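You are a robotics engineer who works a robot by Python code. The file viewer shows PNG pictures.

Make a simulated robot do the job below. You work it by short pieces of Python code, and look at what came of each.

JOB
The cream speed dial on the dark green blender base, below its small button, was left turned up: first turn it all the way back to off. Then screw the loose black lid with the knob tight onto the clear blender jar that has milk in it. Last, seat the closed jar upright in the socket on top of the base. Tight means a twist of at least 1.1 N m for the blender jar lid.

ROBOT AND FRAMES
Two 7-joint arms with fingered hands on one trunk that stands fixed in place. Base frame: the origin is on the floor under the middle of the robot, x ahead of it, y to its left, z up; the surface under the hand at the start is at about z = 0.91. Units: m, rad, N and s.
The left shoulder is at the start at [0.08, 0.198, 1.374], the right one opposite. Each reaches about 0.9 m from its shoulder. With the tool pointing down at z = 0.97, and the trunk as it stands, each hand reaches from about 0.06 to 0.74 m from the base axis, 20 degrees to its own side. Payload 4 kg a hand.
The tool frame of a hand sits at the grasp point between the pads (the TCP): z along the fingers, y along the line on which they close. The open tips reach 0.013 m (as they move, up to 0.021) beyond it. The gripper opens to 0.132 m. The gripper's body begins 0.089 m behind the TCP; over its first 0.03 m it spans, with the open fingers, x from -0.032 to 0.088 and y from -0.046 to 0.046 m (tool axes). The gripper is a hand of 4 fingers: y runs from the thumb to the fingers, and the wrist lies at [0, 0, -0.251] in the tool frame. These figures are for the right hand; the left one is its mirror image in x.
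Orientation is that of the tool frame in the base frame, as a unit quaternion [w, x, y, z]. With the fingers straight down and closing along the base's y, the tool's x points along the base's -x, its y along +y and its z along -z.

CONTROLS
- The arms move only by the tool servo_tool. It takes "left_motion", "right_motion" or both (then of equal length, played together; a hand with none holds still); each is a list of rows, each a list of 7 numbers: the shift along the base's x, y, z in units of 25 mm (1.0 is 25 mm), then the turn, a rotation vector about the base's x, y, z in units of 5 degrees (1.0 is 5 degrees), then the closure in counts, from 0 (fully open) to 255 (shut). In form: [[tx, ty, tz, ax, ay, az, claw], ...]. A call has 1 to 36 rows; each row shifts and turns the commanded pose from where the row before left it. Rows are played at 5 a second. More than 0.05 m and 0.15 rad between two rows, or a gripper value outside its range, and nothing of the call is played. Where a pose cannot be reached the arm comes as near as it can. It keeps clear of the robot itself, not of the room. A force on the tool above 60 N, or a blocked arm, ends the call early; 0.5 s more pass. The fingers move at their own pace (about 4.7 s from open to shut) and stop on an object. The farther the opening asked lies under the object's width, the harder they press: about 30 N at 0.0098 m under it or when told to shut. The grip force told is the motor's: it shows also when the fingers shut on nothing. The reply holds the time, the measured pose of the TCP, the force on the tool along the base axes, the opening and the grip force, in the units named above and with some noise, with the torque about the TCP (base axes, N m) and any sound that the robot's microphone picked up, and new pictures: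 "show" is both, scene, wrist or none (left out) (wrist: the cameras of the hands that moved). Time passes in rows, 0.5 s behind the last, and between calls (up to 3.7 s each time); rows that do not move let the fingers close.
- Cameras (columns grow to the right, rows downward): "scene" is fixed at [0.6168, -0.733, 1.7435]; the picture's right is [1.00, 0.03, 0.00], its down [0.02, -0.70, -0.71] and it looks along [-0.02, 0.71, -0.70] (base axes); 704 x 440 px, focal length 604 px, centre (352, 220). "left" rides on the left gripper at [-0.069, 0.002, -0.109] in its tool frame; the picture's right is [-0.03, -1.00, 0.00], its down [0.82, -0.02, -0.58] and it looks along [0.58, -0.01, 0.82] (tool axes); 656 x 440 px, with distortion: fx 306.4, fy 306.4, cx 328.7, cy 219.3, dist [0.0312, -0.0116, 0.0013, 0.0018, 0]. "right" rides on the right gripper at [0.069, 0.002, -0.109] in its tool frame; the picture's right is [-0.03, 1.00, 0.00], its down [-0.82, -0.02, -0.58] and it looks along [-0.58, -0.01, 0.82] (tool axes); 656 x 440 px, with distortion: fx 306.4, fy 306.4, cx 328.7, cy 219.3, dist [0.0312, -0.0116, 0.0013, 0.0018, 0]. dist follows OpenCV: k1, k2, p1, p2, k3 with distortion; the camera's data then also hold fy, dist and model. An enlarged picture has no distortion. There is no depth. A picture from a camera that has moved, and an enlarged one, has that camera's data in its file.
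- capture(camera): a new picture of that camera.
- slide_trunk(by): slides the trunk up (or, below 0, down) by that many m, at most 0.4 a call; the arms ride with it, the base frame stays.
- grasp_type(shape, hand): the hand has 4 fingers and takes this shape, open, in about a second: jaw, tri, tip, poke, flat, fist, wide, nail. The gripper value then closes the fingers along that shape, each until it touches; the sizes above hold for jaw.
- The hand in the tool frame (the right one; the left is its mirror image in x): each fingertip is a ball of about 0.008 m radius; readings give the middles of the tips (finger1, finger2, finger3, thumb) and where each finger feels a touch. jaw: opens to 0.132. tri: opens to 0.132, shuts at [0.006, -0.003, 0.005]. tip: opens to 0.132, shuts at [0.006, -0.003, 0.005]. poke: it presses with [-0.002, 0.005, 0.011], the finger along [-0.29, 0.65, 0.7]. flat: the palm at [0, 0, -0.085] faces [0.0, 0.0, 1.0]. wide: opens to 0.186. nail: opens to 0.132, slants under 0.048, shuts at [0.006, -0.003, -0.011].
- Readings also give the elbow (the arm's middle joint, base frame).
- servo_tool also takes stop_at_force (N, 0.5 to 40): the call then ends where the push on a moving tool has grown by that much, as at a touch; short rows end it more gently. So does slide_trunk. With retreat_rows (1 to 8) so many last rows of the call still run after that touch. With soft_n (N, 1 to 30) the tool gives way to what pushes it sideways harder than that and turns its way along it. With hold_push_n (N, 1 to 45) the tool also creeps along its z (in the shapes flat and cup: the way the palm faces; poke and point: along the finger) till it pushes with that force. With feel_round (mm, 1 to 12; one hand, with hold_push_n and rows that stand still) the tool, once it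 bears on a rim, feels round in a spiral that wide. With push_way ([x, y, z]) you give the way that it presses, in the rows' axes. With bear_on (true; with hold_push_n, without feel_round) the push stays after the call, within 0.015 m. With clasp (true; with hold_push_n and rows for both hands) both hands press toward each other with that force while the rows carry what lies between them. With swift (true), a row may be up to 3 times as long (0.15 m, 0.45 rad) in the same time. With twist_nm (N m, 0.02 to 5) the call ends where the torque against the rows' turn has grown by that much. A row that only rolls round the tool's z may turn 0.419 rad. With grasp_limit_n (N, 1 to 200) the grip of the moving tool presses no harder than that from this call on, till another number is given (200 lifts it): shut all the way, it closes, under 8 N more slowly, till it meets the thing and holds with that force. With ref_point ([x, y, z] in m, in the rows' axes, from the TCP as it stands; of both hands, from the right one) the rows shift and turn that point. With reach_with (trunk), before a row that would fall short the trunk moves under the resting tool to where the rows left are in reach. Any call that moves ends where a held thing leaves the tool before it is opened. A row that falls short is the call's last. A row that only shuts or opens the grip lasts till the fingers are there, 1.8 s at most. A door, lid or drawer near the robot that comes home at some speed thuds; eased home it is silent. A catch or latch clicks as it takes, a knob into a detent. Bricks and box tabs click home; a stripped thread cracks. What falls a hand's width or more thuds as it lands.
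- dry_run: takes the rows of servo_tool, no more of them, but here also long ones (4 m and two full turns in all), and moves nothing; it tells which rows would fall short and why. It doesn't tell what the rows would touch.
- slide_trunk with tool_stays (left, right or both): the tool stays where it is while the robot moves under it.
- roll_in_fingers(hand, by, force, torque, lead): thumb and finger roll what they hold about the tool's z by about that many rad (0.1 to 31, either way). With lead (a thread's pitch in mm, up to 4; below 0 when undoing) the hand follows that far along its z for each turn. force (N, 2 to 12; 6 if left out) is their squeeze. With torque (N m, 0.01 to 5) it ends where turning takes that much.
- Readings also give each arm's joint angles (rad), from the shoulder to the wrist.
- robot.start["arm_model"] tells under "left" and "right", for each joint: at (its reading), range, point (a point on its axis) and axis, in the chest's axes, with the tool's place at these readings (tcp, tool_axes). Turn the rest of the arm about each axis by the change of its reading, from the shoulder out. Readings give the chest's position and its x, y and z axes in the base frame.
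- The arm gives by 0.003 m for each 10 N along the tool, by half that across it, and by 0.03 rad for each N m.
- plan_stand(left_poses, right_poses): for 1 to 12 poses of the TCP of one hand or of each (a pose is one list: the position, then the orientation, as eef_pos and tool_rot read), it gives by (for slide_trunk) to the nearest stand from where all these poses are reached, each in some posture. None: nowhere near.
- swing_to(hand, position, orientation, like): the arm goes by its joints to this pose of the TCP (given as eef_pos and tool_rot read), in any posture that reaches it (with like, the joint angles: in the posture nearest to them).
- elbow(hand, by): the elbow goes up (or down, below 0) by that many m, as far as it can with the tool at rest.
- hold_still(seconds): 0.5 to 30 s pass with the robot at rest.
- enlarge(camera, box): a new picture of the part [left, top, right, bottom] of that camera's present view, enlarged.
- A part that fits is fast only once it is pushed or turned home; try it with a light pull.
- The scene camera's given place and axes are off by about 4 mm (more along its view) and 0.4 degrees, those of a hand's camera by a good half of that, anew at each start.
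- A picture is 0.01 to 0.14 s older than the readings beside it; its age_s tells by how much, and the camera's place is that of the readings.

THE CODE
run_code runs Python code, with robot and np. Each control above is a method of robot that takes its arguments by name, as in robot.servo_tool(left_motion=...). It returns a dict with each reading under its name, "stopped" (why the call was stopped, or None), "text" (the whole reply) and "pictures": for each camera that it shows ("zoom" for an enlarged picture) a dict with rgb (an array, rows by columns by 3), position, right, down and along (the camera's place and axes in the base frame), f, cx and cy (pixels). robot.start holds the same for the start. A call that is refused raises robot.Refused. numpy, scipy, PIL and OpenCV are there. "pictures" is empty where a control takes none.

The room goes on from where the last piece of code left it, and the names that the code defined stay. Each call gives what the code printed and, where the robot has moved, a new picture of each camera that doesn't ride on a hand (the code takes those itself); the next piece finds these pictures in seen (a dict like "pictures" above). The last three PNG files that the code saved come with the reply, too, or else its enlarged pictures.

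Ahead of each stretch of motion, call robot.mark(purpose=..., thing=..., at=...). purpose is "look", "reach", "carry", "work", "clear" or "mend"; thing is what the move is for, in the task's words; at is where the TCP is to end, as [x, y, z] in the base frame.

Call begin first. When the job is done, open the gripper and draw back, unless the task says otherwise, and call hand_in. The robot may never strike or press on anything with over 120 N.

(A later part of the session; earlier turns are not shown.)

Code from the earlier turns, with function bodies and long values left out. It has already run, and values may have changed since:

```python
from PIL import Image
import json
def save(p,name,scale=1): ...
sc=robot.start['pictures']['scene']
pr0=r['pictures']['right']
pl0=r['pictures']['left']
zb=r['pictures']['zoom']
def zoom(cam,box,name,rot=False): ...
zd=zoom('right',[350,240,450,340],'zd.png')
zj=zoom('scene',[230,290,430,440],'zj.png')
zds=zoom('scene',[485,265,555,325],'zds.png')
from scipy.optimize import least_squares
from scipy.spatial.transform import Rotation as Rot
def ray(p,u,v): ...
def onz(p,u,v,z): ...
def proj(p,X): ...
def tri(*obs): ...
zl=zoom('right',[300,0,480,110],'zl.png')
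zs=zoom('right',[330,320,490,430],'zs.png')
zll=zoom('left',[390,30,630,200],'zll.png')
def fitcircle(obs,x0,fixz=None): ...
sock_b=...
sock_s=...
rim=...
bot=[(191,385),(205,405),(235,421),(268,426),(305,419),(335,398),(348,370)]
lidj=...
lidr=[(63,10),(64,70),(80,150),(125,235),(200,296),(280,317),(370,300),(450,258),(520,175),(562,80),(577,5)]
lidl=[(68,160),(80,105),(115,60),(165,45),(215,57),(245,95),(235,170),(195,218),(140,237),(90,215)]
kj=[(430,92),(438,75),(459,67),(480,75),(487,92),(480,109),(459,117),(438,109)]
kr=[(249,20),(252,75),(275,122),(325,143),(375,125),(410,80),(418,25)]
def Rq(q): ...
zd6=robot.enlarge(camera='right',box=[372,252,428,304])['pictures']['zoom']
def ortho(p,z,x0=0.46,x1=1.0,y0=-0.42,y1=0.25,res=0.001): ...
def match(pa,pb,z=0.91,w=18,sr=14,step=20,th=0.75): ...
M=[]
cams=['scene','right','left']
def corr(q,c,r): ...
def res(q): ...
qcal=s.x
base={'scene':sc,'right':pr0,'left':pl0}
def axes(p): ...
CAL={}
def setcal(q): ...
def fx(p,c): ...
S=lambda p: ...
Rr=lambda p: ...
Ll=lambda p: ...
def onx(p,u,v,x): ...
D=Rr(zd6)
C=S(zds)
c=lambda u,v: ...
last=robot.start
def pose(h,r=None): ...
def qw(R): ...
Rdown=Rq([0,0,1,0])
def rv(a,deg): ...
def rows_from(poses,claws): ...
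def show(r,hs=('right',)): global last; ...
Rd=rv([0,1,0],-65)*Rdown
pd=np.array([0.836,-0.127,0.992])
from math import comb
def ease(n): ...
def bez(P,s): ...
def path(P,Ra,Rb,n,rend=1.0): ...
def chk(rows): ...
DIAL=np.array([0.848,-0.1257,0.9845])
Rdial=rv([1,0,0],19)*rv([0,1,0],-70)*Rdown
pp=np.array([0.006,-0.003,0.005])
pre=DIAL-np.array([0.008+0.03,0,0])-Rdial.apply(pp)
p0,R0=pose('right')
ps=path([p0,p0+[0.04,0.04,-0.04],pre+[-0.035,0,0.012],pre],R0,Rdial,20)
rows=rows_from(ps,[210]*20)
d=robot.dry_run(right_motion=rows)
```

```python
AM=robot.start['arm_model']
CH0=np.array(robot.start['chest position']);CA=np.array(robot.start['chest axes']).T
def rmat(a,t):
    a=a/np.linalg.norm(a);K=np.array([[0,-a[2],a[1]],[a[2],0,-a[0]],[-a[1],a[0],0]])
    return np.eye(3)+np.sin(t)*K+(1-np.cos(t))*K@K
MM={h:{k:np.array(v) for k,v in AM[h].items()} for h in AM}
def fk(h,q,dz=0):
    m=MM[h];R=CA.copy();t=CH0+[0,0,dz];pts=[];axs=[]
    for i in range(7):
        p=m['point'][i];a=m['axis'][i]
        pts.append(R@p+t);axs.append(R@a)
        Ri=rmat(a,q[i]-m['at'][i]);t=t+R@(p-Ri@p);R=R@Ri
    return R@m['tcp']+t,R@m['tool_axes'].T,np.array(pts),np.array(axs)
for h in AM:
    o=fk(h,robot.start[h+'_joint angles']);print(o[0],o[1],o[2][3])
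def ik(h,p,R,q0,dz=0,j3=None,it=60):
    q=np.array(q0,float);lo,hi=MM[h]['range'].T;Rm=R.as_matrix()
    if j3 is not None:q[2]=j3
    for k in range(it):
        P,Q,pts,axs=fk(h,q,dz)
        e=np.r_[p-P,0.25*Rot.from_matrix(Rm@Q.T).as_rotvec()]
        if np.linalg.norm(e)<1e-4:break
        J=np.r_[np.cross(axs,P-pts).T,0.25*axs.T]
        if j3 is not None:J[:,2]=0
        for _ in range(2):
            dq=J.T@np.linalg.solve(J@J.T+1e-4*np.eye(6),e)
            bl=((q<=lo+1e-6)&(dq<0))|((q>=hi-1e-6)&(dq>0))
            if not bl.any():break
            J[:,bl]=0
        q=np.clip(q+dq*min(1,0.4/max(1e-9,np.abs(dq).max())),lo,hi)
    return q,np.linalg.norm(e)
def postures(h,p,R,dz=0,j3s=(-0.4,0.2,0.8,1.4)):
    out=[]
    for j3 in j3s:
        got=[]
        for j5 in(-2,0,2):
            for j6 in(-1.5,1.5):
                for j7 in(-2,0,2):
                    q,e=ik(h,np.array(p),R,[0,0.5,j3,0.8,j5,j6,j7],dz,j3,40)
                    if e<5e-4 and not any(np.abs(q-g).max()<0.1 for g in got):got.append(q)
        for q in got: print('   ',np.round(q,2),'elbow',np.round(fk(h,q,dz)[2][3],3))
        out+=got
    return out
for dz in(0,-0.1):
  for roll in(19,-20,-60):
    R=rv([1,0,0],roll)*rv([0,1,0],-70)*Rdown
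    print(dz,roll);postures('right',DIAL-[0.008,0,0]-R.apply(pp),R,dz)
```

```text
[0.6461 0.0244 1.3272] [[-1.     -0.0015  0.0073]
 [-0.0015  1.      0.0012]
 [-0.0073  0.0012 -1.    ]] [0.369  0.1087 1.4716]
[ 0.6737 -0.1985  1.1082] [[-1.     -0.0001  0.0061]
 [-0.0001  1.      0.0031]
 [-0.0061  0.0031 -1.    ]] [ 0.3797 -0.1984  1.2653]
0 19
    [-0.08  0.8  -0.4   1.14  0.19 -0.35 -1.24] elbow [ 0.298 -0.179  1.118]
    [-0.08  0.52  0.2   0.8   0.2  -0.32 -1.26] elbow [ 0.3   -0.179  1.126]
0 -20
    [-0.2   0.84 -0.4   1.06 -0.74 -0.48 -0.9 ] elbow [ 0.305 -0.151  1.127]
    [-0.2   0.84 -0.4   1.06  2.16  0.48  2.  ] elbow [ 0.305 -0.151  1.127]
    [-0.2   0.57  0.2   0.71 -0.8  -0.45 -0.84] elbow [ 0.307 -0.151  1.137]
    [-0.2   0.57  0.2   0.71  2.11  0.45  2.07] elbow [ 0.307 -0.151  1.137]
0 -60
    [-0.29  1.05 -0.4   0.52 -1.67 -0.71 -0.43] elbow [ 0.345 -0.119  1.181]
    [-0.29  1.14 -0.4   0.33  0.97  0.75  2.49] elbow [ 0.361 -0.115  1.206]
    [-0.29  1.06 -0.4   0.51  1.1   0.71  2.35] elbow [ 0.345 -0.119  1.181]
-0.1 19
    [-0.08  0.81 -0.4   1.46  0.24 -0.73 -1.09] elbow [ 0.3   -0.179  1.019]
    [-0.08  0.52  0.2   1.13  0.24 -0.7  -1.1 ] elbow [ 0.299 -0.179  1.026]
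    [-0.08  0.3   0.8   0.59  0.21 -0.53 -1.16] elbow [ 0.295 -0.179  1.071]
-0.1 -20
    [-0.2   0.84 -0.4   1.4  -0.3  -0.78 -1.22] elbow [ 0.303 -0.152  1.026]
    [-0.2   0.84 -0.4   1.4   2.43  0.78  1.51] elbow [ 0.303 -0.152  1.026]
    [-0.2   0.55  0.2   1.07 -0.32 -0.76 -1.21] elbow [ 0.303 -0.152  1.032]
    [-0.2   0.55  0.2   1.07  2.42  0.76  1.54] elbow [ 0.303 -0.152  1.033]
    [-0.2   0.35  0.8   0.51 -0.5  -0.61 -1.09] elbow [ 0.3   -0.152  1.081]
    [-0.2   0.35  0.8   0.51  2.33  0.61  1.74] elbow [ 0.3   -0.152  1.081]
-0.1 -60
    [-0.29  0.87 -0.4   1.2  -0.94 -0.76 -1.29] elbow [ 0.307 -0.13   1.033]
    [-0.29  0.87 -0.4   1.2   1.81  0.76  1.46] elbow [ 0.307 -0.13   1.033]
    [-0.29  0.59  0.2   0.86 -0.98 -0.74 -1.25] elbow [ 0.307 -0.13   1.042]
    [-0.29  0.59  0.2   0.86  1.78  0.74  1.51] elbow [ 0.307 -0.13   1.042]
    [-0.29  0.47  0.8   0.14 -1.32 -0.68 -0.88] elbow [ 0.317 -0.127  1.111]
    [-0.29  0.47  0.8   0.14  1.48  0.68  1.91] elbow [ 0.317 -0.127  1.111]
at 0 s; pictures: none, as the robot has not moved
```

```python
CH0=np.array(robot.start['chest position'])+[0.01,0.0035,-0.004]
LID=np.array([0.6218,-0.151,0.92]);JAR=np.array([0.529,-0.287,0.9126]);SOCK=np.array([0.9037,-0.1255,1.0677])
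def side(yaw,tilt): return rv([0,0,1],yaw)*rv([0,1,0],-90+tilt)*Rdown
u=np.array([0.542,-0.349,0]);u/=np.linalg.norm(u);ax=np.cross(u,[0,0,1])
for lean in (0,1,2,3,5):
    R=rv(ax,lean)*rv([0,0,1],-33)*Rdown
    print('lean',lean,R.apply([0,0,1]),robot.plan_stand(left_poses=[[0.6218,-0.151,0.93]+qw(R)])['text'])
for dz in(-0.12,-0.2):
    print('=====',dz)
    for roll in(19,8,-70):
        R=rv([1,0,0],roll)*rv([0,1,0],-70)*Rdown
        print('dial',roll);postures('right',DIAL-[0.008,0,0]-R.apply(pp),R,dz,(0.2,0.8))
    for yaw in(-50,-25,0):
        print('jar',yaw);postures('right',[0.529,-0.287,1.0],side(yaw,15),dz,(0.6,1.2))
    print('hold');postures('right',[0.56,-0.16,1.0],side(-10,15),dz,(0.6,1.2))
    print('sock');postures('right',[0.9037,-0.1255,1.17],side(-10,15),dz,(0.2,0.6))
    print('screw');postures('left',[0.56,-0.16,1.09],Rdown,dz,(0.2,0.5,0.8))
print('glass L',onz(Ll(pl0),245/1.5,33/1.5,1.02),onz(Ll(pl0),245/1.5,33/1.5,0.98))
print('glass R',[onz(Rr(pr0),102/1.5,190/1.5,z) for z in (0.98,1.02)])
```

```text
lean 0 [ 0.  0. -1.] by: None
lean 1 [ 0.0147 -0.0094 -0.9998] by: None
lean 2 [ 0.0293 -0.0189 -0.9994] by: None
lean 3 [ 0.044  -0.0283 -0.9986] by: None
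lean 5 [ 0.0733 -0.0472 -0.9962] by: None
===== -0.12
dial 19
    [-0.08  0.5   0.2   1.24  0.27 -0.81 -1.06] elbow [ 0.304 -0.177  0.998]
    [-0.08  0.26  0.8   0.74  0.24 -0.65 -1.12] elbow [ 0.297 -0.178  1.039]
dial 8
    [-0.11  0.51  0.2   1.24  0.13 -0.84 -1.11] elbow [ 0.306 -0.169  0.999]
    [-0.11  0.51  0.2   1.24  2.83  0.84  1.59] elbow [ 0.306 -0.169  1.   ]
    [-0.11  0.27  0.8   0.74  0.07 -0.68 -1.14] elbow [ 0.298 -0.17   1.041]
    [-0.11  0.27  0.8   0.74  2.86  0.68  1.65] elbow [ 0.298 -0.17   1.041]
dial -70
    [-0.3   0.55  0.2   0.96 -1.   -0.78 -1.41] elbow [ 0.307 -0.127  1.009]
    [-0.3   0.55  0.2   0.96  1.73  0.78  1.33] elbow [ 0.307 -0.127  1.009]
    [-0.3   0.39  0.8   0.33 -1.25 -0.73 -1.13] elbow [ 0.312 -0.126  1.066]
    [-0.3   0.39  0.8   0.33  1.51  0.73  1.64] elbow [ 0.312 -0.126  1.066]
jar -50
    [-0.32 -0.35  0.6   1.86 -0.64 -1.67 -0.12] elbow [ 0.107 -0.188  0.939]
    [-0.32 -0.35  0.6   1.86  1.49  1.67  2.01] elbow [ 0.107 -0.188  0.939]
    [-0.32 -0.72  1.2   1.44 -0.72 -1.58  0.01] elbow [ 0.089 -0.194  0.992]
    [-0.32 -0.72  1.2   1.44  1.49  1.58  2.22] elbow [ 0.089 -0.194  0.992]
jar -25
    [-0.04 -0.61  0.6   2.1  -0.32 -1.06 -0.75] elbow [ 0.026 -0.197  0.945]
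    [-0.04 -0.61  0.6   2.1   2.25  1.06  1.82] elbow [ 0.026 -0.197  0.945]
    [-0.04 -1.04  1.2   1.72 -0.49 -0.87 -0.64] elbow [ 0.008 -0.198  1.006]
    [-0.04 -1.04  1.2   1.72  2.2   0.87  2.05] elbow [ 0.008 -0.198  1.006]
jar 0
    [ 0.44 -0.62  0.6   2.11  0.84 -1.04 -1.79] elbow [ 0.03  -0.166  0.946]
    [ 0.44 -0.62  0.6   2.11 -2.86  1.04  0.79] elbow [ 0.03  -0.166  0.946]
    [ 0.44 -1.05  1.2   1.73  0.9  -0.84 -2.02] elbow [ 0.014 -0.158  1.006]
    [ 0.44 -1.05  1.2   1.73 -2.68  0.84  0.69] elbow [ 0.014 -0.158  1.006]
hold
    [-0.32 -0.53  0.6   2.03 -0.32 -1.08 -0.74] elbow [ 0.054 -0.206  0.941]
    [-0.32 -0.53  0.6   2.03  2.24  1.08  1.81] elbow [ 0.054 -0.206  0.941]
    [-0.32 -0.93  1.2   1.64 -0.48 -0.9  -0.64] elbow [ 0.036 -0.212  0.999]
    [-0.32 -0.93  1.2   1.64  2.19  0.9   2.03] elbow [ 0.036 -0.212  0.999]
sock
    [-0.19  0.94  0.2   0.95 -0.2  -1.   -0.88] elbow [ 0.387 -0.137  1.114]
    [-0.19  0.94  0.2   0.95  2.4   1.    1.72] elbow [ 0.387 -0.137  1.114]
    [-0.19  0.81  0.6   0.59 -0.28 -0.9  -0.85] elbow [ 0.377 -0.139  1.142]
    [-0.19  0.81  0.6   0.59  2.39  0.9   1.82] elbow [ 0.377 -0.139  1.143]
screw
    [-0.65  1.09  0.8   0.08  2.1   2.57 -1.95] elbow [0.325 0.02  1.259]
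===== -0.2
dial 19
    [-0.08  0.59  0.2   1.36  0.33 -1.06 -0.98] elbow [ 0.326 -0.175  0.938]
    [-0.08  0.33  0.8   0.88  0.29 -0.91 -1.03] elbow [ 0.311 -0.176  0.974]
dial 8
    [-0.11  0.6   0.2   1.35  0.22 -1.08 -1.06] elbow [ 0.328 -0.167  0.941]
    [-0.11  0.6   0.2   1.35  2.77  1.08  1.49] elbow [ 0.328 -0.167  0.941]
    [-0.11  0.35  0.8   0.88  0.16 -0.93 -1.1 ] elbow [ 0.313 -0.169  0.976]
    [-0.11  0.35  0.8   0.88  2.81  0.93  1.55] elbow [ 0.313 -0.169  0.977]
dial -70
    [-0.3   0.59  0.2   1.15 -0.73 -0.91 -1.68] elbow [ 0.316 -0.124  0.938]
    [-0.3   0.59  0.2   1.15  1.93  0.91  0.98] elbow [ 0.316 -0.124  0.938]
    [-0.3   0.37  0.8   0.62 -0.89 -0.82 -1.52] elbow [ 0.309 -0.127  0.982]
    [-0.3   0.37  0.8   0.62  1.82  0.82  1.19] elbow [ 0.309 -0.127  0.982]
jar -50
    [-0.32 -0.2   0.6   2.   -0.54 -1.84 -0.31] elbow [ 0.151 -0.174  0.866]
    [-0.32 -0.2   0.6   2.    1.45  1.84  1.68] elbow [ 0.151 -0.174  0.866]
    [-0.32 -0.6   1.2   1.6  -0.6  -1.72 -0.19] elbow [ 0.119 -0.184  0.914]
    [-0.32 -0.6   1.2   1.6   1.48  1.72  1.9 ] elbow [ 0.119 -0.184  0.914]
jar -25
    [-0.04 -0.44  0.6   2.26 -0.1  -1.41 -0.84] elbow [ 0.081 -0.194  0.859]
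    [-0.04 -0.44  0.6   2.26  2.24  1.41  1.5 ] elbow [ 0.081 -0.194  0.859]
    [-0.04 -0.91  1.2   1.9  -0.24 -1.16 -0.79] elbow [ 0.04  -0.196  0.917]
    [-0.04 -0.91  1.2   1.9   2.26  1.16  1.72] elbow [ 0.04  -0.196  0.917]
jar 0
    [ 0.44 -0.44  0.6   2.27  0.86 -1.4  -1.48] elbow [ 0.08  -0.19   0.859]
    [ 0.44 -0.92  1.2   1.91  0.83 -1.14 -1.69] elbow [ 0.042 -0.172  0.918]
hold
    [-0.32 -0.36  0.6   2.18 -0.11 -1.42 -0.83] elbow [ 0.104 -0.189  0.859]
    [-0.32 -0.36  0.6   2.18  2.22  1.42  1.51] elbow [ 0.104 -0.189  0.859]
    [-0.32 -0.81  1.2   1.81 -0.24 -1.18 -0.78] elbow [ 0.067 -0.201  0.913]
    [-0.32 -0.81  1.2   1.81  2.25  1.18  1.71] elbow [ 0.067 -0.201  0.913]
sock
    [-0.19  1.09  0.2   0.93 -0.12 -1.14 -0.91] elbow [ 0.404 -0.134  1.081]
    [-0.19  1.09  0.2   0.93  2.4   1.14  1.62] elbow [ 0.404 -0.133  1.081]
    [-0.19  0.96  0.6   0.56 -0.19 -1.03 -0.89] elbow [ 0.39  -0.136  1.108]
    [-0.19  0.96  0.6   0.56  2.4   1.03  1.7 ] elbow [ 0.39  -0.136  1.108]
screw
glass L [0.7006 0.2107 1.02  ] [0.6982 0.2284 0.98  ]
glass R [array([ 0.6886, -0.3921,  0.98  ]), array([ 0.676 , -0.3578,  1.02  ])]
at 0 s; pictures: scene
```

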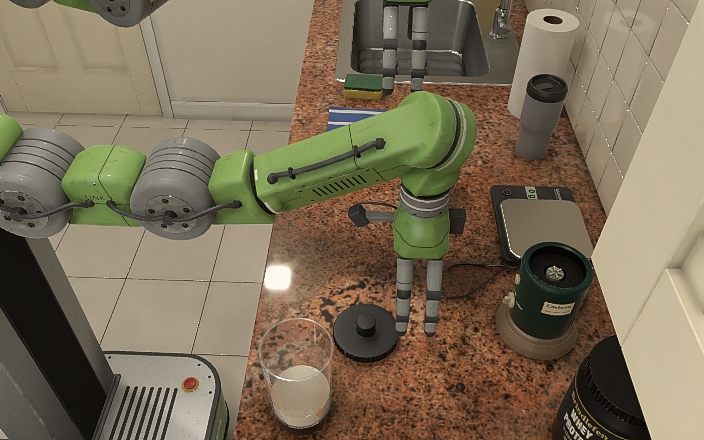

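```python
for dz in(-0.05,-0.08):
    print('=====',dz)
    for roll in(5,-75):
        R=rv([1,0,0],roll)*rv([0,1,0],-70)*Rdown
        print('dial',roll);postures('right',DIAL-[0.008,0,0]-R.apply(pp),R,dz,(-0.2,0.4))
    print('lid');postures('right',[0.622,-0.151,0.93],Rdown,dz,(0.4,0.8))
    print('over jar');postures('right',[0.529,-0.287,1.115],Rdown,dz,(1.2,1.4,1.55,1.65))
    print('R side');postures('right',[0.529,-0.287,1.01],side(-20,25),dz,(1.2,))
    print('sock');postures('right',[0.9037,-0.1255,1.19],side(-10,25),dz,(0.2,))
    for yaw in(-30,-47,-65):
        print('L hold',yaw);postures('left',[0.529,-0.287,0.97],side(yaw,3),dz,(0.4,0.9))
```

```text
===== -0.05
dial 5
    [-0.12  0.66 -0.2   1.31  0.   -0.64 -1.14] elbow [ 0.297 -0.168  1.053]
    [-0.12  0.66 -0.2   1.31  2.81  0.64  1.67] elbow [ 0.297 -0.168  1.053]
    [-0.12  0.39  0.4   0.91 -0.04 -0.57 -1.14] elbow [ 0.296 -0.169  1.073]
    [-0.12  0.39  0.4   0.91  2.81  0.57  1.71] elbow [ 0.296 -0.168  1.073]
dial -75
    [-0.3   0.77 -0.2   0.89 -1.39 -0.74 -1.05] elbow [ 0.316 -0.124  1.078]
    [-0.3   0.77 -0.2   0.89  1.37  0.74  1.71] elbow [ 0.316 -0.124  1.078]
    [-0.3   0.56  0.4   0.38 -1.54 -0.75 -0.86] elbow [ 0.326 -0.121  1.112]
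    [-0.3   0.56  0.4   0.37  1.21  0.75  1.9 ] elbow [ 0.326 -0.12   1.112]
lid
    [-0.08  0.51  0.4   1.04  1.03 -2.55 -0.46] elbow [ 0.326 -0.175  1.101]
    [-0.08  0.51  0.4   1.04  2.12  2.55  0.63] elbow [ 0.326 -0.175  1.101]
    [-0.08  0.38  0.8   0.67  0.87 -2.34 -0.62] elbow [ 0.319 -0.175  1.134]
    [-0.08  0.38  0.8   0.67  2.28  2.34  0.79] elbow [ 0.319 -0.175  1.134]
over jar
R side
    [ 0.07 -1.02  1.2   1.65 -0.15 -0.86 -0.93] elbow [ 0.011 -0.189  1.075]
    [ 0.07 -1.02  1.2   1.65  2.53  0.86  1.75] elbow [ 0.011 -0.189  1.075]
sock
    [-0.18  0.98  0.2   0.83 -0.1  -1.11 -0.87] elbow [ 0.393 -0.138  1.197]
    [-0.18  0.98  0.2   0.83  2.44  1.11  1.67] elbow [ 0.393 -0.138  1.197]
L hold -30
    [-1.02  0.07  0.4   1.1   1.53  0.58 -0.24] elbow [0.152 0.099 1.02 ]
    [-1.02 -0.1   0.9   0.63 -1.58 -0.58 -2.79] elbow [0.157 0.092 1.063]
    [-1.02 -0.1   0.9   0.63  1.27  0.58  0.05] elbow [0.157 0.092 1.063]
L hold -47
    [-0.85  0.    0.4   1.19 -0.33 -0.09  1.95] elbow [0.156 0.126 1.013]
    [-0.85  0.01  0.4   1.19  2.75  0.09 -1.22] elbow [0.156 0.126 1.013]
    [-0.85 -0.18  0.9   0.74 -2.67 -0.07 -2.  ] elbow [0.16  0.121 1.053]
    [-0.85 -0.18  0.9   0.74  0.41  0.08  1.12] elbow [0.16  0.121 1.053]
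L hold -65
    [-0.66  0.06  0.4   1.11  1.6  -0.55  0.24] elbow [0.183 0.128 1.019]
    [-0.66 -0.11  0.9   0.64 -1.55  0.55  2.8 ] elbow [0.189 0.123 1.061]
    [-0.66 -0.11  0.9   0.64  1.87 -0.55 -0.06] elbow [0.189 0.123 1.061]
===== -0.08
dial 5
    [-0.12  0.67 -0.2   1.39  0.05 -0.74 -1.14] elbow [ 0.301 -0.168  1.026]
    [-0.12  0.67 -0.2   1.39  2.81  0.74  1.62] elbow [ 0.301 -0.168  1.026]
    [-0.12  0.4   0.4   1.    0.02 -0.67 -1.14] elbow [ 0.298 -0.168  1.044]
    [-0.12  0.4   0.4   1.    2.81  0.67  1.65] elbow [ 0.298 -0.168  1.044]
dial -75
    [-0.3   0.74 -0.2   1.03 -1.23 -0.75 -1.25] elbow [ 0.31  -0.125  1.041]
    [-0.3   0.74 -0.2   1.03  1.53  0.75  1.5 ] elbow [ 0.31  -0.125  1.042]
    [-0.3   0.5   0.4   0.58 -1.34 -0.74 -1.11] elbow [ 0.314 -0.124  1.068]
    [-0.3   0.5   0.4   0.58  1.41  0.74  1.65] elbow [ 0.314 -0.124  1.068]
lid
    [-0.08  0.55  0.4   1.08  1.19 -2.75 -0.3 ] elbow [ 0.333 -0.174  1.079]
    [-0.08  0.55  0.4   1.08  1.95  2.75  0.46] elbow [ 0.333 -0.174  1.079]
    [-0.08  0.4   0.8   0.72  0.98 -2.49 -0.51] elbow [ 0.324 -0.175  1.11 ]
    [-0.08  0.4   0.8   0.72  2.17  2.49  0.68] elbow [ 0.324 -0.175  1.11 ]
over jar
R side
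    [ 0.07 -1.    1.2   1.73 -0.08 -0.98 -0.95] elbow [ 0.017 -0.189  1.043]
    [ 0.07 -1.    1.2   1.73  2.53  0.98  1.67] elbow [ 0.017 -0.189  1.043]
sock
    [-0.18  1.03  0.2   0.84 -0.07 -1.17 -0.88] elbow [ 0.399 -0.137  1.182]
    [-0.18  1.03  0.2   0.84  2.44  1.17  1.63] elbow [ 0.399 -0.137  1.182]
L hold -30
    [-1.02  0.06  0.4   1.21 -1.14 -0.6   3.  ] elbow [0.151 0.1   0.989]
    [-1.02  0.06  0.4   1.21  1.7   0.6  -0.45] elbow [0.151 0.1   0.989]
    [-1.02 -0.13  0.9   0.77  1.47  0.58 -0.17] elbow [0.153 0.098 1.029]
L hold -47
    [-0.85  0.    0.4   1.29 -0.11 -0.2   1.78] elbow [0.155 0.127 0.982]
    [-0.85 -0.21  0.9   0.87 -0.51 -0.06  2.11] elbow [0.156 0.125 1.021]
    [-0.85 -0.21  0.9   0.87  2.59  0.06 -1.05] elbow [0.156 0.125 1.021]
L hold -65
    [-0.66  0.06  0.4   1.21 -2.02  0.57 -2.97] elbow [0.181 0.13  0.988]
    [-0.66  0.06  0.4   1.21  1.42 -0.57  0.46] elbow [0.181 0.13  0.989]
    [-0.66 -0.14  0.9   0.78  1.65 -0.55  0.18] elbow [0.184 0.128 1.028]
at 0 s; pictures: none, as the robot has not moved
```

```python
for dz in(-0.02,0,0.03,0.055):
    for z in (1.075,1.105):
        print('over jar',dz,z);postures('right',[0.529,-0.287,z],Rdown,dz,(1.3,1.45,1.6))
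p0,R0=pose('right')
for z in (1.075,1.105,1.12):
    print(z,robot.dry_run(right_motion=rows_from([(p0,R0),(np.array([0.529,-0.287,z]),R0)],[0]))['text'])
for roll in (-55,-65,-75):
    Ra=rv([1,0,0],3)*rv([0,1,0],-70)*Rdown;Rb=rv([1,0,0],roll)*rv([0,1,0],-70)*Rdown
    print(roll,robot.dry_run(right_motion=rows_from([(p0,R0),(DIAL-[0.008,0,0]-Ra.apply(pp),Ra),(DIAL-[0.008,0,0]-Rb.apply(pp),Rb)],[0,0]))['text'])
```

```text
over jar -0.02 1.075
    [ 0.21 -0.04  1.6   0.49  1.26 -2.82 -0.52] elbow [ 0.248 -0.228  1.218]
    [ 0.21 -0.04  1.6   0.49  1.89  2.82  0.11] elbow [ 0.248 -0.228  1.218]
over jar -0.02 1.105
over jar 0 1.075
    [ 0.21 -0.07  1.6   0.48  1.12 -2.67 -0.66] elbow [ 0.243 -0.226  1.232]
    [ 0.21 -0.07  1.6   0.48  2.02  2.67  0.24] elbow [ 0.243 -0.226  1.232]
over jar 0 1.105
over jar 0.03 1.075
    [ 0.21 -0.05  1.3   0.81  1.29 -2.86 -0.49] elbow [ 0.249 -0.228  1.215]
    [ 0.21 -0.05  1.3   0.81  1.85  2.86  0.07] elbow [ 0.249 -0.228  1.215]
    [ 0.21 -0.09  1.45  0.64  1.11 -2.65 -0.67] elbow [ 0.242 -0.226  1.234]
    [ 0.21 -0.09  1.45  0.64  2.03  2.65  0.25] elbow [ 0.242 -0.226  1.234]
    [ 0.21 -0.12  1.6   0.44  0.97 -2.49 -0.8 ] elbow [ 0.237 -0.225  1.255]
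    [ 0.21 -0.12  1.6   0.44  2.17  2.49  0.39] elbow [ 0.237 -0.225  1.255]
over jar 0.03 1.105
    [ 0.21 -0.07  1.6   0.48  1.12 -2.67 -0.66] elbow [ 0.243 -0.226  1.262]
    [ 0.21 -0.07  1.6   0.48  2.02  2.67  0.24] elbow [ 0.243 -0.226  1.262]
over jar 0.055 1.075
    [ 0.21 -0.08  1.3   0.78  1.1  -2.65 -0.68] elbow [ 0.242 -0.226  1.234]
    [ 0.21 -0.08  1.3   0.78  2.04  2.65  0.26] elbow [ 0.242 -0.226  1.234]
    [ 0.21 -0.12  1.45  0.6   0.98 -2.5  -0.8 ] elbow [ 0.237 -0.225  1.253]
    [ 0.21 -0.12  1.45  0.6   2.16  2.5   0.38] elbow [ 0.237 -0.225  1.253]
    [ 0.21 -0.15  1.6   0.4   0.88 -2.35 -0.9 ] elbow [ 0.233 -0.224  1.276]
    [ 0.21 -0.15  1.6   0.4   2.26  2.35  0.48] elbow [ 0.233 -0.224  1.276]
over jar 0.055 1.105
    [ 0.21 -0.08  1.45  0.64  1.14 -2.69 -0.64] elbow [ 0.244 -0.227  1.26 ]
    [ 0.21 -0.08  1.45  0.64  2.    2.69  0.22] elbow [ 0.244 -0.227  1.26 ]
    [ 0.21 -0.11  1.6   0.45  1.   -2.52 -0.78] elbow [ 0.238 -0.225  1.281]
    [ 0.21 -0.11  1.6   0.45  2.15  2.52  0.37] elbow [ 0.238 -0.225  1.281]
1.075 every row is in reach
right fingertips at the last pose, as now bent (base frame): [[0.508, -0.215, 1.07], [0.544, -0.215, 1.07], [0.544, -0.363, 1.07], [0.508, -0.363, 1.07]]
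1.105 every row is in reach
right fingertips at the last pose, as now bent (base frame): [[0.508, -0.215, 1.1], [0.544, -0.215, 1.1], [0.544, -0.363, 1.1], [0.508, -0.363, 1.1]]
1.12 every row is in reach
right fingertips at the last pose, as now bent (base frame): [[0.508, -0.215, 1.115], [0.544, -0.215, 1.115], [0.544, -0.363, 1.115], [0.508, -0.363, 1.115]]
-55 every row is in reach
right fingertips at the last pose, as now bent (base frame): [[0.833, -0.092, 0.915], [0.845, -0.065, 0.935], [0.845, -0.15, 1.056], [0.832, -0.177, 1.037]]
-65 every row is in reach
right fingertips at the last pose, as now bent (base frame): [[0.833, -0.105, 0.91], [0.845, -0.074, 0.925], [0.845, -0.137, 1.059], [0.832, -0.168, 1.044]]
-75 right hand would fall short: row 2 (row 2: the arm is stretched; short by 0.002 m and 0.122 rad; the last pose is in reach with the trunk moved by -0.15 m; with reach_with the robot looks for a place from which the rows are in reach)
right fingertips at the last pose, as now bent (base frame): [[0.833, -0.118, 0.908], [0.845, -0.085, 0.916], [0.845, -0.124, 1.059], [0.832, -0.157, 1.051]]
at 0 s; pictures: scene
```

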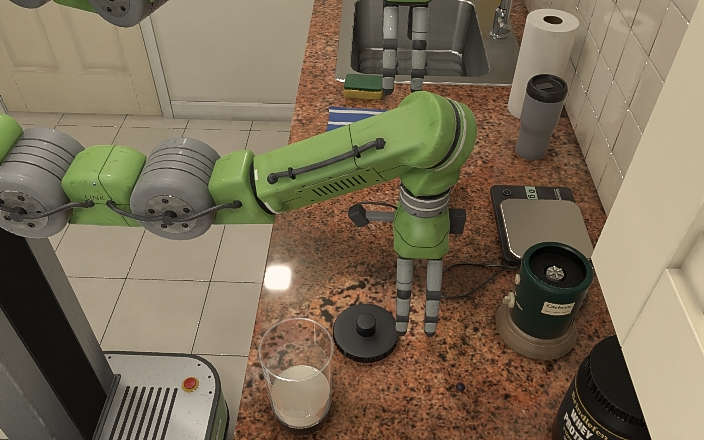

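```python
robot.mark(purpose='reach',thing='cream speed dial',at=[0.837,-0.124,0.992])
r=robot.slide_trunk(by=-0.06);show(r,('right','left'))
r=robot.grasp_type(shape='tip',hand='right');show(r)
pr1=robot.capture(camera='right')['pictures']['right'];save(pr1,'r1.png',1.5)
p0,R0=pose('right')
for roll,tilt,yaw in((3,20,0),(7,20,0),(10,20,-2),(19,20,-5)):
    Rdial=rv([0,0,1],yaw)*rv([1,0,0],roll)*rv([0,1,0],-90+tilt)*Rdown
    pre=DIAL-np.array([0.008+0.03,0,0])-Rdial.apply(pp)
    ps=path([p0,p0+[0.04,0.05,-0.015],pre+[-0.035,0.005,0.008],pre],R0,Rdial,20)
    rows=rows_from(ps+[(pre+[0.03,0,0],Rdial)],[210]*21)
    print(roll,tilt,yaw,robot.dry_run(right_motion=rows)['text'])
```

```text
t 1.3 stopped: None
left_eef_pos: [0.6554, 0.0268, 1.264]
left_tool_rot: [-0.001, 0.0, 1.0, -0.002]
left_wrist_force: [0.0, 0.6, -1.2]
left_wrist_torque: [-0.02, -0.03, -0.03]
left_width: 0.132
left_grip_force: 0.1
left_shape: jaw
left_fingertips: [[-0.0183, 0.0747, 0.0052], [0.0177, 0.0736, 0.0054], [0.0189, -0.0739, 0.0053], [-0.0185, -0.0736, 0.0049]]
left_joint angles: [-0.298, 1.508, 0.513, 0.024, 1.918, 2.782, -2.496]
left_elbow: [0.3724, 0.1091, 1.4131]
right_eef_pos: [0.6824, -0.1956, 1.0446]
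right_tool_rot: [0.0, 0.0, 1.0, 0.001]
right_wrist_force: [0.0, -0.4, -0.4]
right_wrist_torque: [0.0, 0.01, 0.03]
right_width: 0.1317
right_grip_force: 0.0
right_shape: jaw
right_fingertips: [[0.0185, 0.0743, 0.0056], [-0.018, 0.0743, 0.0059], [-0.0184, -0.0742, 0.0048], [0.0183, -0.0738, 0.0048]]
right_joint angles: [0.002, 0.876, 0.459, 0.667, 2.035, 2.655, 0.461]
right_elbow: [0.3818, -0.1963, 1.205]
trunk travel left (down, up): [-0.724, 0.116]
chest position: [0.0091, 0.0036, 1.3167]
t 2.2 stopped: None
right_eef_pos: [0.6815, -0.196, 1.0445]
right_tool_rot: [0.0, 0.0, 1.0, 0.001]
right_wrist_force: [0.6, 0.3, 0.2]
right_wrist_torque: [0.0, -0.03, 0.01]
right_width: 0.1317
right_grip_force: 0.1
right_shape: tip
right_fingertips: [[0.0185, 0.0743, 0.0056], [-0.018, 0.0743, 0.0059], [-0.0184, -0.0742, 0.0048], [0.0183, -0.0738, 0.0048]]
right_joint angles: [0.002, 0.876, 0.457, 0.667, 2.035, 2.653, 0.463]
right_elbow: [0.3818, -0.1963, 1.205]
trunk travel left (down, up): [-0.724, 0.116]
chest position: [0.0096, 0.0036, 1.3167]
3 20 0 every row is in reach
right fingertips at the last pose, as now bent (base frame): [[0.834, -0.049, 0.978], [0.846, -0.051, 1.011], [0.846, -0.199, 1.004], [0.834, -0.197, 0.97]]
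7 20 0 every row is in reach
right fingertips at the last pose, as now bent (base frame): [[0.834, -0.049, 0.983], [0.846, -0.053, 1.017], [0.846, -0.2, 0.999], [0.834, -0.196, 0.965]]
10 20 -2 every row is in reach
right fingertips at the last pose, as now bent (base frame): [[0.837, -0.049, 0.987], [0.849, -0.055, 1.02], [0.844, -0.201, 0.995], [0.832, -0.195, 0.961]]
19 20 -5 every row is in reach
right fingertips at the last pose, as now bent (base frame): [[0.841, -0.05, 0.999], [0.852, -0.062, 1.031], [0.84, -0.202, 0.983], [0.828, -0.19, 0.951]]
at 2 s; pictures: scene, r1.png
```

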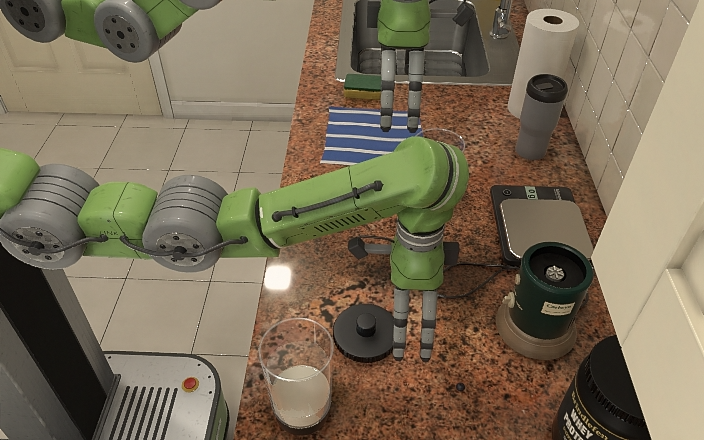

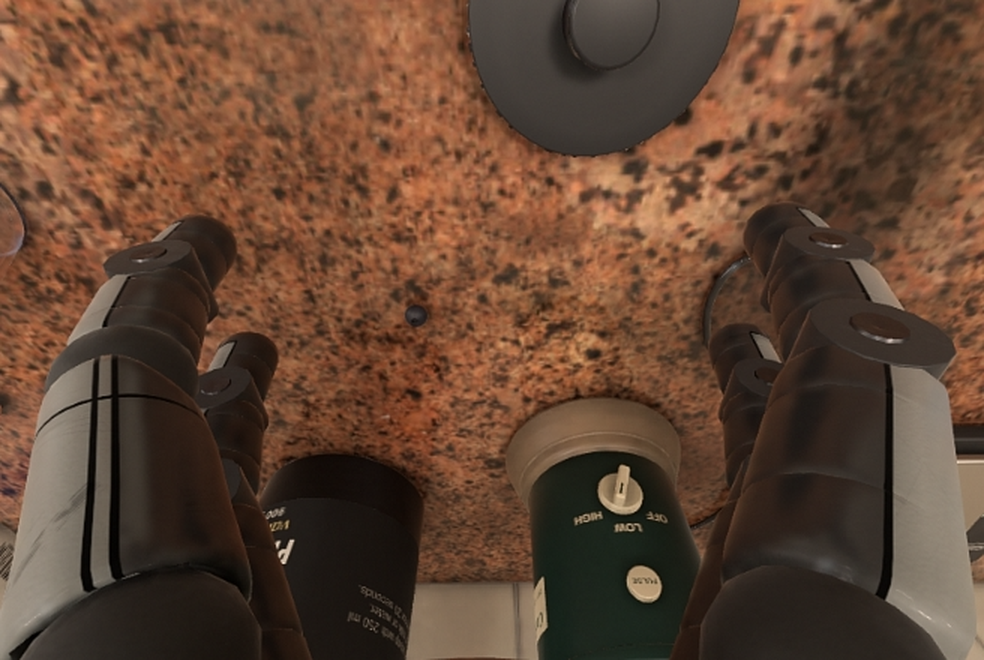

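```python
zd1=robot.enlarge(camera='right',box=[375,295,465,410])['pictures']['zoom']
zl1=robot.enlarge(camera='right',box=[300,0,500,120])['pictures']['zoom']
zh1=robot.enlarge(camera='scene',box=[330,220,490,370])['pictures']['zoom']
def cmdpose(h):
    d=robot.dry_run(**{h+'_motion':[[0,0,0,0,0,0,0]]})
    T=np.array(json.loads(d['text'].split('(base frame):')[1].split('\n')[0]))
    p,R=pose(h);return (T-R.apply(np.array(last[h+'_fingertips']))).mean(0)
print('cmd',cmdpose('right'),cmdpose('left'))
Rdial=rv([1,0,0],6)*rv([0,1,0],-70)*Rdown
pre=DIAL-np.array([0.008+0.03,0,0])-Rdial.apply(pp)
ps=path([p0,p0+[0.04,0.05,-0.015],pre+[-0.035,0.005,0.008],pre],R0,Rdial,20)
rows=rows_from(ps,[210]*20)
r=robot.servo_tool(right_motion=rows,show='wrist');show(r)
pr2=r['pictures']['right'];save(pr2,'r2.png',1.5)
print('target',pre,'cmd',cmdpose('right'))
z=zoom('scene',[400,230,600,370],'z.png')
```

```text
cmd [ 0.6801 -0.1972  1.045 ] [0.653  0.0268 1.2622]
t 7.1 stopped: None
right_eef_pos: [0.8055, -0.1252, 0.993]
right_tool_rot: [0.573, 0.031, 0.818, 0.041]
right_wrist_force: [-0.1, -0.4, 1.4]
right_wrist_torque: [-0.01, -0.04, 0.01]
right_width: 0.0228
right_grip_force: 0.1
right_shape: tip
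right_fingertips: [[0.0177, 0.0202, 0.0056], [-0.0177, 0.0197, 0.0066], [-0.0175, -0.0196, 0.0054], [0.0179, -0.0198, 0.0052]]
right_joint angles: [-0.127, 0.442, 0.047, 1.356, 2.805, 0.719, 1.651]
right_elbow: [0.2619, -0.1737, 1.0354]
right joints allow a turn about the tool's z of: [1.222, -4.712]
trunk travel left (down, up): [-0.724, 0.116]
chest position: [0.0091, 0.0038, 1.3167]
target [ 0.8074 -0.1235  0.9921] cmd [ 0.8054 -0.1246  0.9925]
at 7 s; pictures: scene, r2.png, z.png
```

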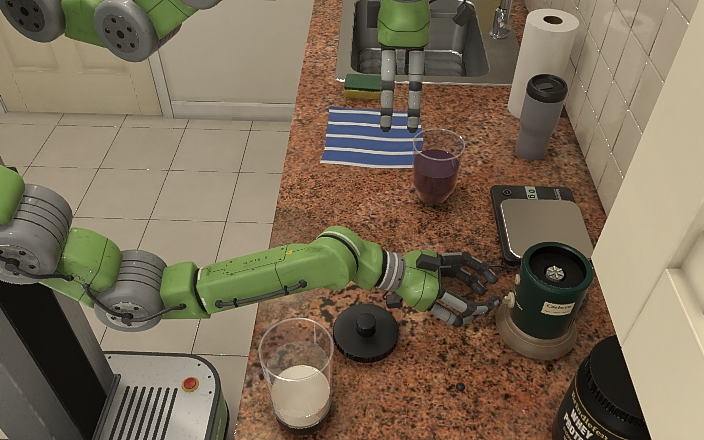

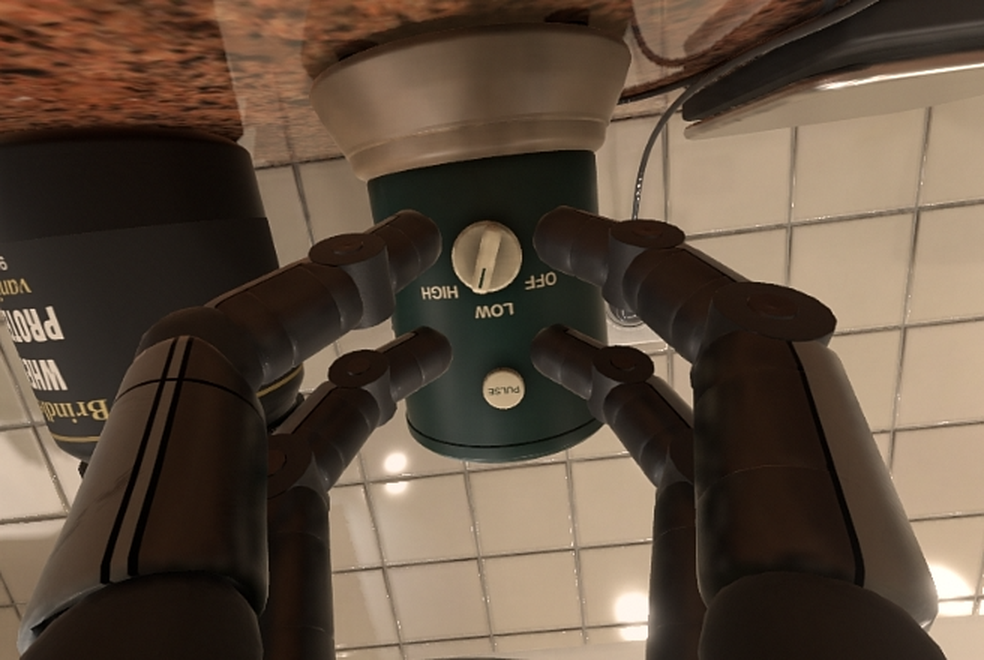

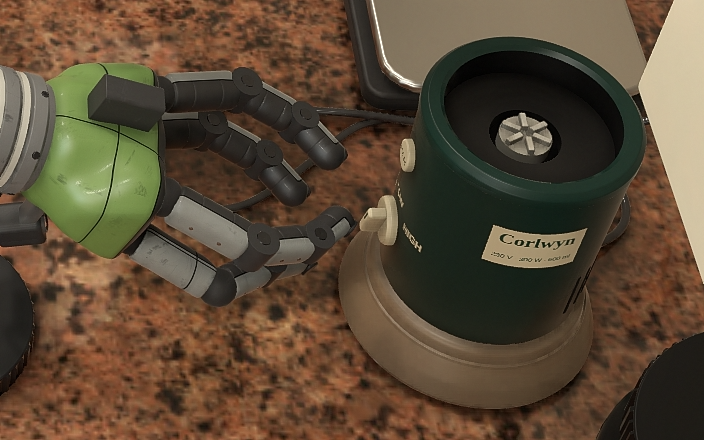

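```python
zd2=zoom('right',[265,125,385,225],'zd2.png')
zs2=zoom('scene',[470,265,550,320],'zs2.png')
P=Rr(zd2)
print(proj(P,[[0.8387,-0.1277,0.9901],[0.848,-0.1257,0.9845],[0.839,-0.1257,0.9845],[0.8532,-0.1256,1.0046]]))
p,R=pose('right');T=R.apply(np.array(last['right_fingertips']))+p
print(T,proj(P,T),proj(S(zs2),T))
print(P['position'],p+R.apply([0.069,0.002,-0.109]),zd2['position'])
```

```text
[[318.478  277.0625]
 [331.2272 216.9169]
 [329.7104 226.2747]
 [352.251  368.3208]]
[[ 0.8048 -0.1032  0.9766]
 [ 0.8178 -0.1071  1.0093]
 [ 0.8165 -0.1462  1.0055]
 [ 0.8042 -0.143   0.9725]] [[564.7178 155.0265]
 [533.6178 469.0923]
 [152.6956 480.8857]
 [109.4358 163.439 ]] [[110.8646 207.8205]
 [204.7836 120.7439]
 [220.6392 289.5232]
 [127.7365 378.2478]]
[ 0.6831 -0.1201  0.9655] [ 0.6795 -0.1199  0.9658] [ 0.68   -0.1208  0.9648]
at 7 s; pictures: zd2.png, zs2.png
```

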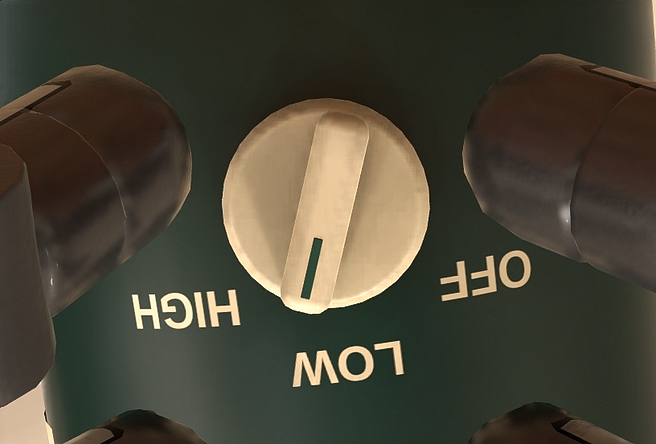

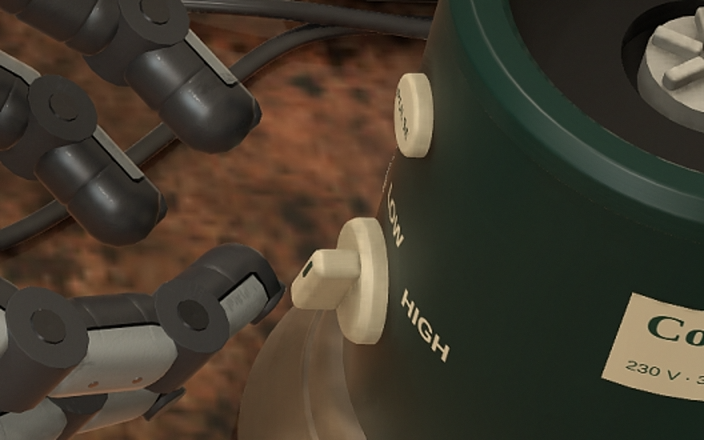

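```python
def cmdfix(p,h,readpos,cmd):
    o=dict(p);o['position']=p['position']+np.array(cmd)-np.array(readpos);return o
def camread(p,h):
    # TCP position implied by the picture's camera data
    A=axes(p);sg=1 if h=='right' else -1
    At=Rq(robot.start[h+'_tool_rot']).as_matrix().T@axes(base[h])
    Rt=A@At.T
    return p['position']-Rt@np.array([sg*0.0688,0.0006,-0.1087])
print(camread(pr0,'right'),robot.start['right_eef_pos'],camread(pl0,'left'),robot.start['left_eef_pos'],camread(pr1,'right'),camread(pr2,'right'),last['right_eef_pos'])
save(zd1,'a.png');save(zh1,'b.png')
zt=zoom('right',[230,110,430,290],'c.png')
print(proj(Rr(zt),T))
```

```text
[ 0.6832 -0.1958  1.1042] [0.6832, -0.1956, 1.1042] [0.6566 0.0286 1.3224] [0.6572, 0.0284, 1.3226] [ 0.6823 -0.1954  1.0444] [ 0.8057 -0.1242  0.9922] [0.8055, -0.1252, 0.993]
[[447.5953 122.9635]
 [430.3102 297.5188]
 [218.5967 304.0735]
 [194.5532 127.6391]]
at 7 s; pictures: a.png, b.png, c.png
```

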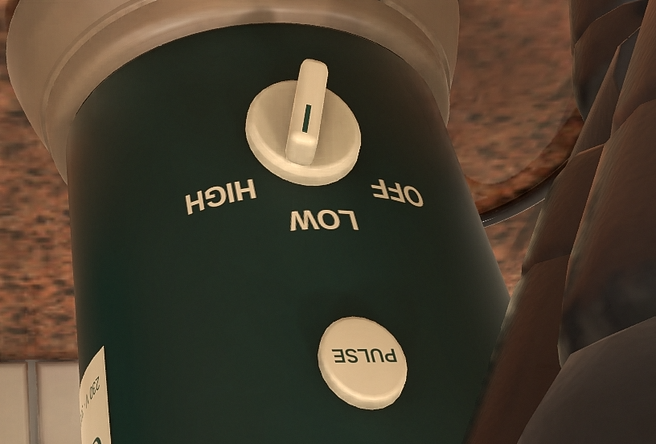

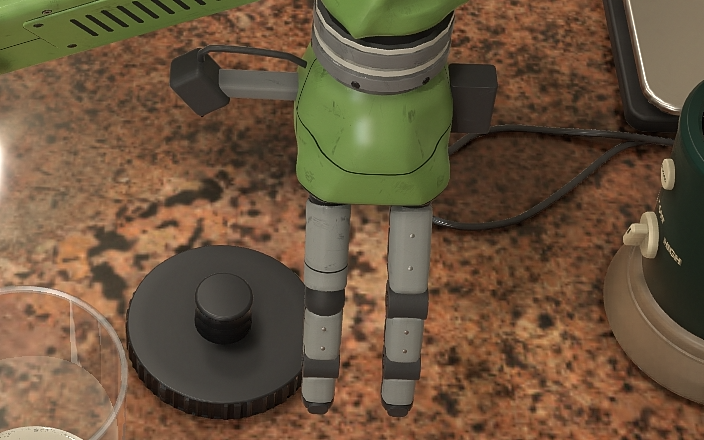

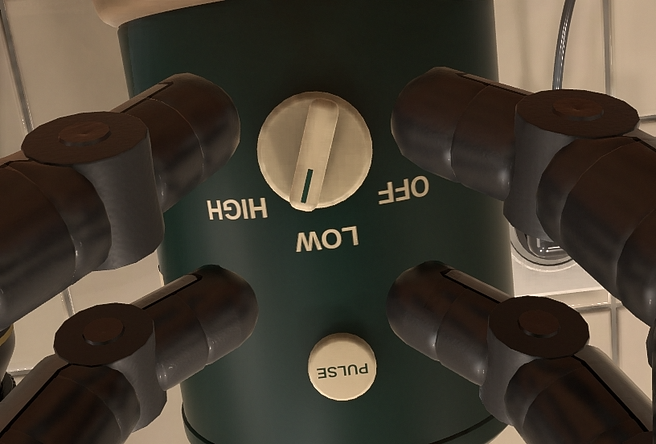

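```python
# views: name -> (camera, base picture, cmd-reading offset)
views={'s':('scene',sc,np.zeros(3)),
 'r0':('right',pr0,np.array([0.6805,-0.1972,1.1040])-camread(pr0,'right')),
 'l0':('left',pl0,np.array([0.6535,0.0268,1.3215])-camread(pl0,'left')),
 'r1':('right',zd1,np.array([0.6803,-0.1972,1.045])-camread(zd1,'right')),
 'r2':('right',zd2,np.array([0.8054,-0.1246,0.9925])-camread(zd2,'right'))}
vn=['r0','l0','r1','r2']
LM={'mark':[('s',zds,238,245),('r0',zd6,502/1.5,276/1.5),('r1',zd1,306.5,118.5),('r2',zd2,313,268)],
    'low':[('s',zds,317,198),('r0',zd6,548/1.5,549/1.5),('r1',zd1,324,220),('r2',zd2,348,364)],
    'high':[('s',zds,346,299),('r0',zd6,267/1.5,505/1.5),('r1',zd1,221,196),('r2',zd2,186,310)],
    'pulse':[('s',zds,326,105),('r0',zd,380,347),('r1',zd1,363.5,355.5),('r2',zt,342,371)],
    'coup':[('s',zds,611,54),('r0',zs,325,214)]}
LMr={k:[(v,ray(p,a,b)) for v,p,a,b in o] for k,o in LM.items()}
R2=pose('right')[1];T2=R2.apply(np.array(last['right_fingertips']))+[0.8054,-0.1246,0.9925]
ft=[('r2',0,ray(zt,444,119)),('r2',1,ray(zt,433,304)),('r2',2,ray(zt,213,308)),('r2',3,ray(zt,186,126)),
    ('s',0,ray(zs2,122,202)),('s',1,ray(zs2,218,111)),('s',2,ray(zs2,233,284))]
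cv={'scene':'s','right':'r0','left':'l0'}
def vcorr(q):
    out={}
    for v,(c,p,off) in views.items():
        k=cams.index(c)*6;A=axes(p);dt=A@q[k:k+3]+off;dr=A@q[k+3:k+6]
        if v!='s':
            j=19+6*vn.index(v);dt=dt+q[j:j+3]+np.cross(q[j+3:j+6],p['position']-camread(p,c));dr=dr+q[j+3:j+6]
        out[v]=(dt,Rot.from_rotvec(dr).as_matrix())
    return out
def res2(q,pr=False):
    V=vcorr(q);z=q[18];out=[]
    f=lambda v,r:(r[0]+V[v][0],V[v][1]@r[1])
    for ca,ra,cb,rb in M[::2]:
        oa,da=f(cv[ca],ra);ob,db=f(cv[cb],rb)
        out+=list(((oa+da*(z-oa[2])/da[2])-(ob+db*(z-ob[2])/db[2]))[:2]/0.0005)
    for k,o in LMr.items():
        rs=[f(v,r) for v,r in o];Ms=[np.eye(3)-np.outer(d,d) for _,d in rs]
        X=np.linalg.solve(sum(Ms),sum(m@r[0] for m,r in zip(Ms,rs)))
        e=[m@(X-r[0]) for m,r in zip(Ms,rs)];out+=list(np.ravel(e)/0.0003)
        if pr:print(k,X,np.linalg.norm(e,axis=1))
    for v,i,r in ft:
        o,d=f(v,r);e=(np.eye(3)-np.outer(d,d))@(T2[i]+q[37:40]-o);out+=list(e/0.0007)
        if pr:print(v,i,e)
    sig=np.array([.003,.003,.005]+[.005]*3+([.0016,.0016,.003]+[.003]*3)*2)
    return np.r_[out,q[:18]/sig,(z-0.91)/0.004,q[19:]/np.array(([.0008]*3+[.003]*3)*4)]
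s=least_squares(res2,np.r_[np.zeros(18),0.91,np.zeros(24)],loss='soft_l1');q2=s.x
res2(q2,True);print(q2[:18].reshape(3,6),q2[18],q2[19:].reshape(4,6))
for i,c_ in enumerate(cams):CAL[c_]=(q2[6*i:6*i+3],q2[6*i+3:6*i+6])
VC=vcorr(q2)
def V(p,v):
    dt,R=VC[v];o=dict(p);o['position']=p['position']+dt;o['right'],o['down'],o['along']=(R@axes(p)).T;return o
print('socket',fitcircle([(S(zb),sock_b),(V(zs,'r0'),sock_s)],[0.9,-0.13,0.04,1.07]))
print('lid',fitcircle([(S(zj),lidj),(V(zl,'r0'),lidr),(V(zll,'l0'),lidl)],[0.62,-0.15,0.05,0.925]))
print('knob',fitcircle([(S(zj),kj),(V(zl,'r0'),kr)],[0.62,-0.15,0.015,0.945]))
print('bar root',tri((V(zd6,'r0'),485/1.5,406/1.5),(S(zds),*c(482,365)),(V(zd1,'r1'),299,164)))
print('disc centre',onx(V(zd2,'r2'),326,204,0.848),'bar centre',onx(V(zd2,'r2'),324.5,213,0.838))
```

```text
mark [ 0.8362 -0.1277  0.9879] [0.0001 0.0001 0.0002 0.0001]
low [ 0.8507 -0.1255  1.0026] [0.0003 0.0002 0.0001 0.    ]
high [ 0.8553 -0.1455  0.994 ] [0.0003 0.     0.0001 0.0003]
pulse [ 0.8466 -0.1257  1.033 ] [0.0001 0.0002 0.0001 0.0001]
coup [ 0.901  -0.1256  1.0522] [0.0003 0.0003]
r2 0 [-0.0001  0.0005  0.0007]
r2 1 [ 0.0003 -0.0004 -0.0007]
r2 2 [ 0.0001  0.0005 -0.0001]
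r2 3 [0.0001 0.0006 0.0004]
s 0 [ 0.0002 -0.0001 -0.0001]
s 1 [-0.0001 -0.0007 -0.0006]
s 2 [-0.     -0.0001 -0.0001]
[[-0.0035  0.0004  0.0014  0.0009  0.002  -0.0072]
 [ 0.002  -0.0017  0.0049  0.0018  0.0012 -0.0029]
 [-0.0001 -0.0002  0.0004  0.0004  0.0009  0.0018]] 0.9107007136017602 [[ 0.0005  0.      0.0002 -0.0002  0.0002  0.0022]
 [ 0.      0.     -0.     -0.0019 -0.0004 -0.0008]
 [-0.0001  0.0004 -0.0001  0.0001  0.0002  0.0008]
 [-0.0002 -0.0004 -0.      0.0003  0.0008 -0.0007]]
socket (array([ 0.9012, -0.1253,  0.0416,  1.0656]), np.float64(0.0006))
lid (array([ 0.6195, -0.1514,  0.053 ,  0.9253]), np.float64(0.0008))
knob (array([ 0.6194, -0.1519,  0.0161,  0.9482]), np.float64(0.0004))
bar root (array([ 0.8457, -0.1293,  0.9923]), [0.0004, 0.0007, 0.0002])
disc centre [ 0.848  -0.1257  0.9823] bar centre [ 0.838  -0.1256  0.9822]
at 7 s; pictures: none, as the robot has not moved
```

```python
DIAL=np.array([0.846,-0.1256,0.9823]);LID=np.array([0.6195,-0.1516,0.9107]);SOCK=np.array([0.9011,-0.1254,1.0656])
CMD={'right':(np.array([0.8054,-0.1246,0.9925]),Rdial)}
pp=np.array([-0.018,0,0.0055])
pc,Rc=CMD['right'];a=pc+Rc.apply(pp)
Rd2=rv([1,0,0],5)*rv([0,1,0],-64)*Rdown
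b=np.array([0.832,DIAL[1],DIAL[2]])
pth=path([a,a+[0.002,0,-0.015],b-[0.01,0,0],b],Rc,Rd2,7)+[(b+[0.0015*k,0,0],Rd2) for k in range(1,6)]
ps=[(p-R.apply(pp),R) for p,R in pth]
rows=rows_from(ps,[226]*(len(ps)-1))
Re=rv([1,0,0],-85)*Rd2
d=robot.dry_run(right_motion=rows+rows_from([ps[-1],(pth[-1][0]-Re.apply(pp),Re)],[226]));print(d['text'])
if 'every row is in reach' in d['text']:
    robot.mark(purpose='reach',thing='cream speed dial',at=[float(v) for v in ps[-1][0]])
    r=robot.servo_tool(right_motion=rows,stop_at_force=3,show='wrist');show(r)
    print('target',ps[-1][0],'cmd',cmdpose('right'))
    CMD['right']=ps[-1]
    z=zoom('right',[248,160,408,290],'a.png');zz=zoom('scene',[470,265,560,335],'b.png')
```

```text
every row is in reach
right fingertips at the last pose, as now bent (base frame): [[0.824, -0.154, 0.957], [0.84, -0.122, 0.963], [0.84, -0.129, 1.002], [0.823, -0.161, 0.996]]
t 10.0 stopped: None
right_eef_pos: [0.8271, -0.1241, 0.9686]
right_tool_rot: [0.532, 0.025, 0.846, 0.036]
right_wrist_force: [-0.3, -0.1, -0.7]
right_wrist_torque: [0.01, 0.0, 0.0]
right_width: 0.0154
right_grip_force: 0.1
right_shape: tip
right_fingertips: [[0.0179, 0.0149, 0.0049], [-0.0175, 0.0159, 0.005], [-0.0178, -0.0148, 0.0051], [0.0182, -0.0157, 0.0041]]
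right_joint angles: [-0.12, 0.557, 0.019, 1.201, 2.822, 0.757, 1.607]
right_elbow: [0.288, -0.1709, 1.0532]
right joints allow a turn about the tool's z of: [1.396, -4.538]
trunk travel left (down, up): [-0.724, 0.116]
chest position: [0.0092, 0.0038, 1.3167]
target [ 0.8267 -0.1244  0.9686] cmd [ 0.8268 -0.1245  0.9687]
at 10 s; pictures: scene, a.png, b.png
```

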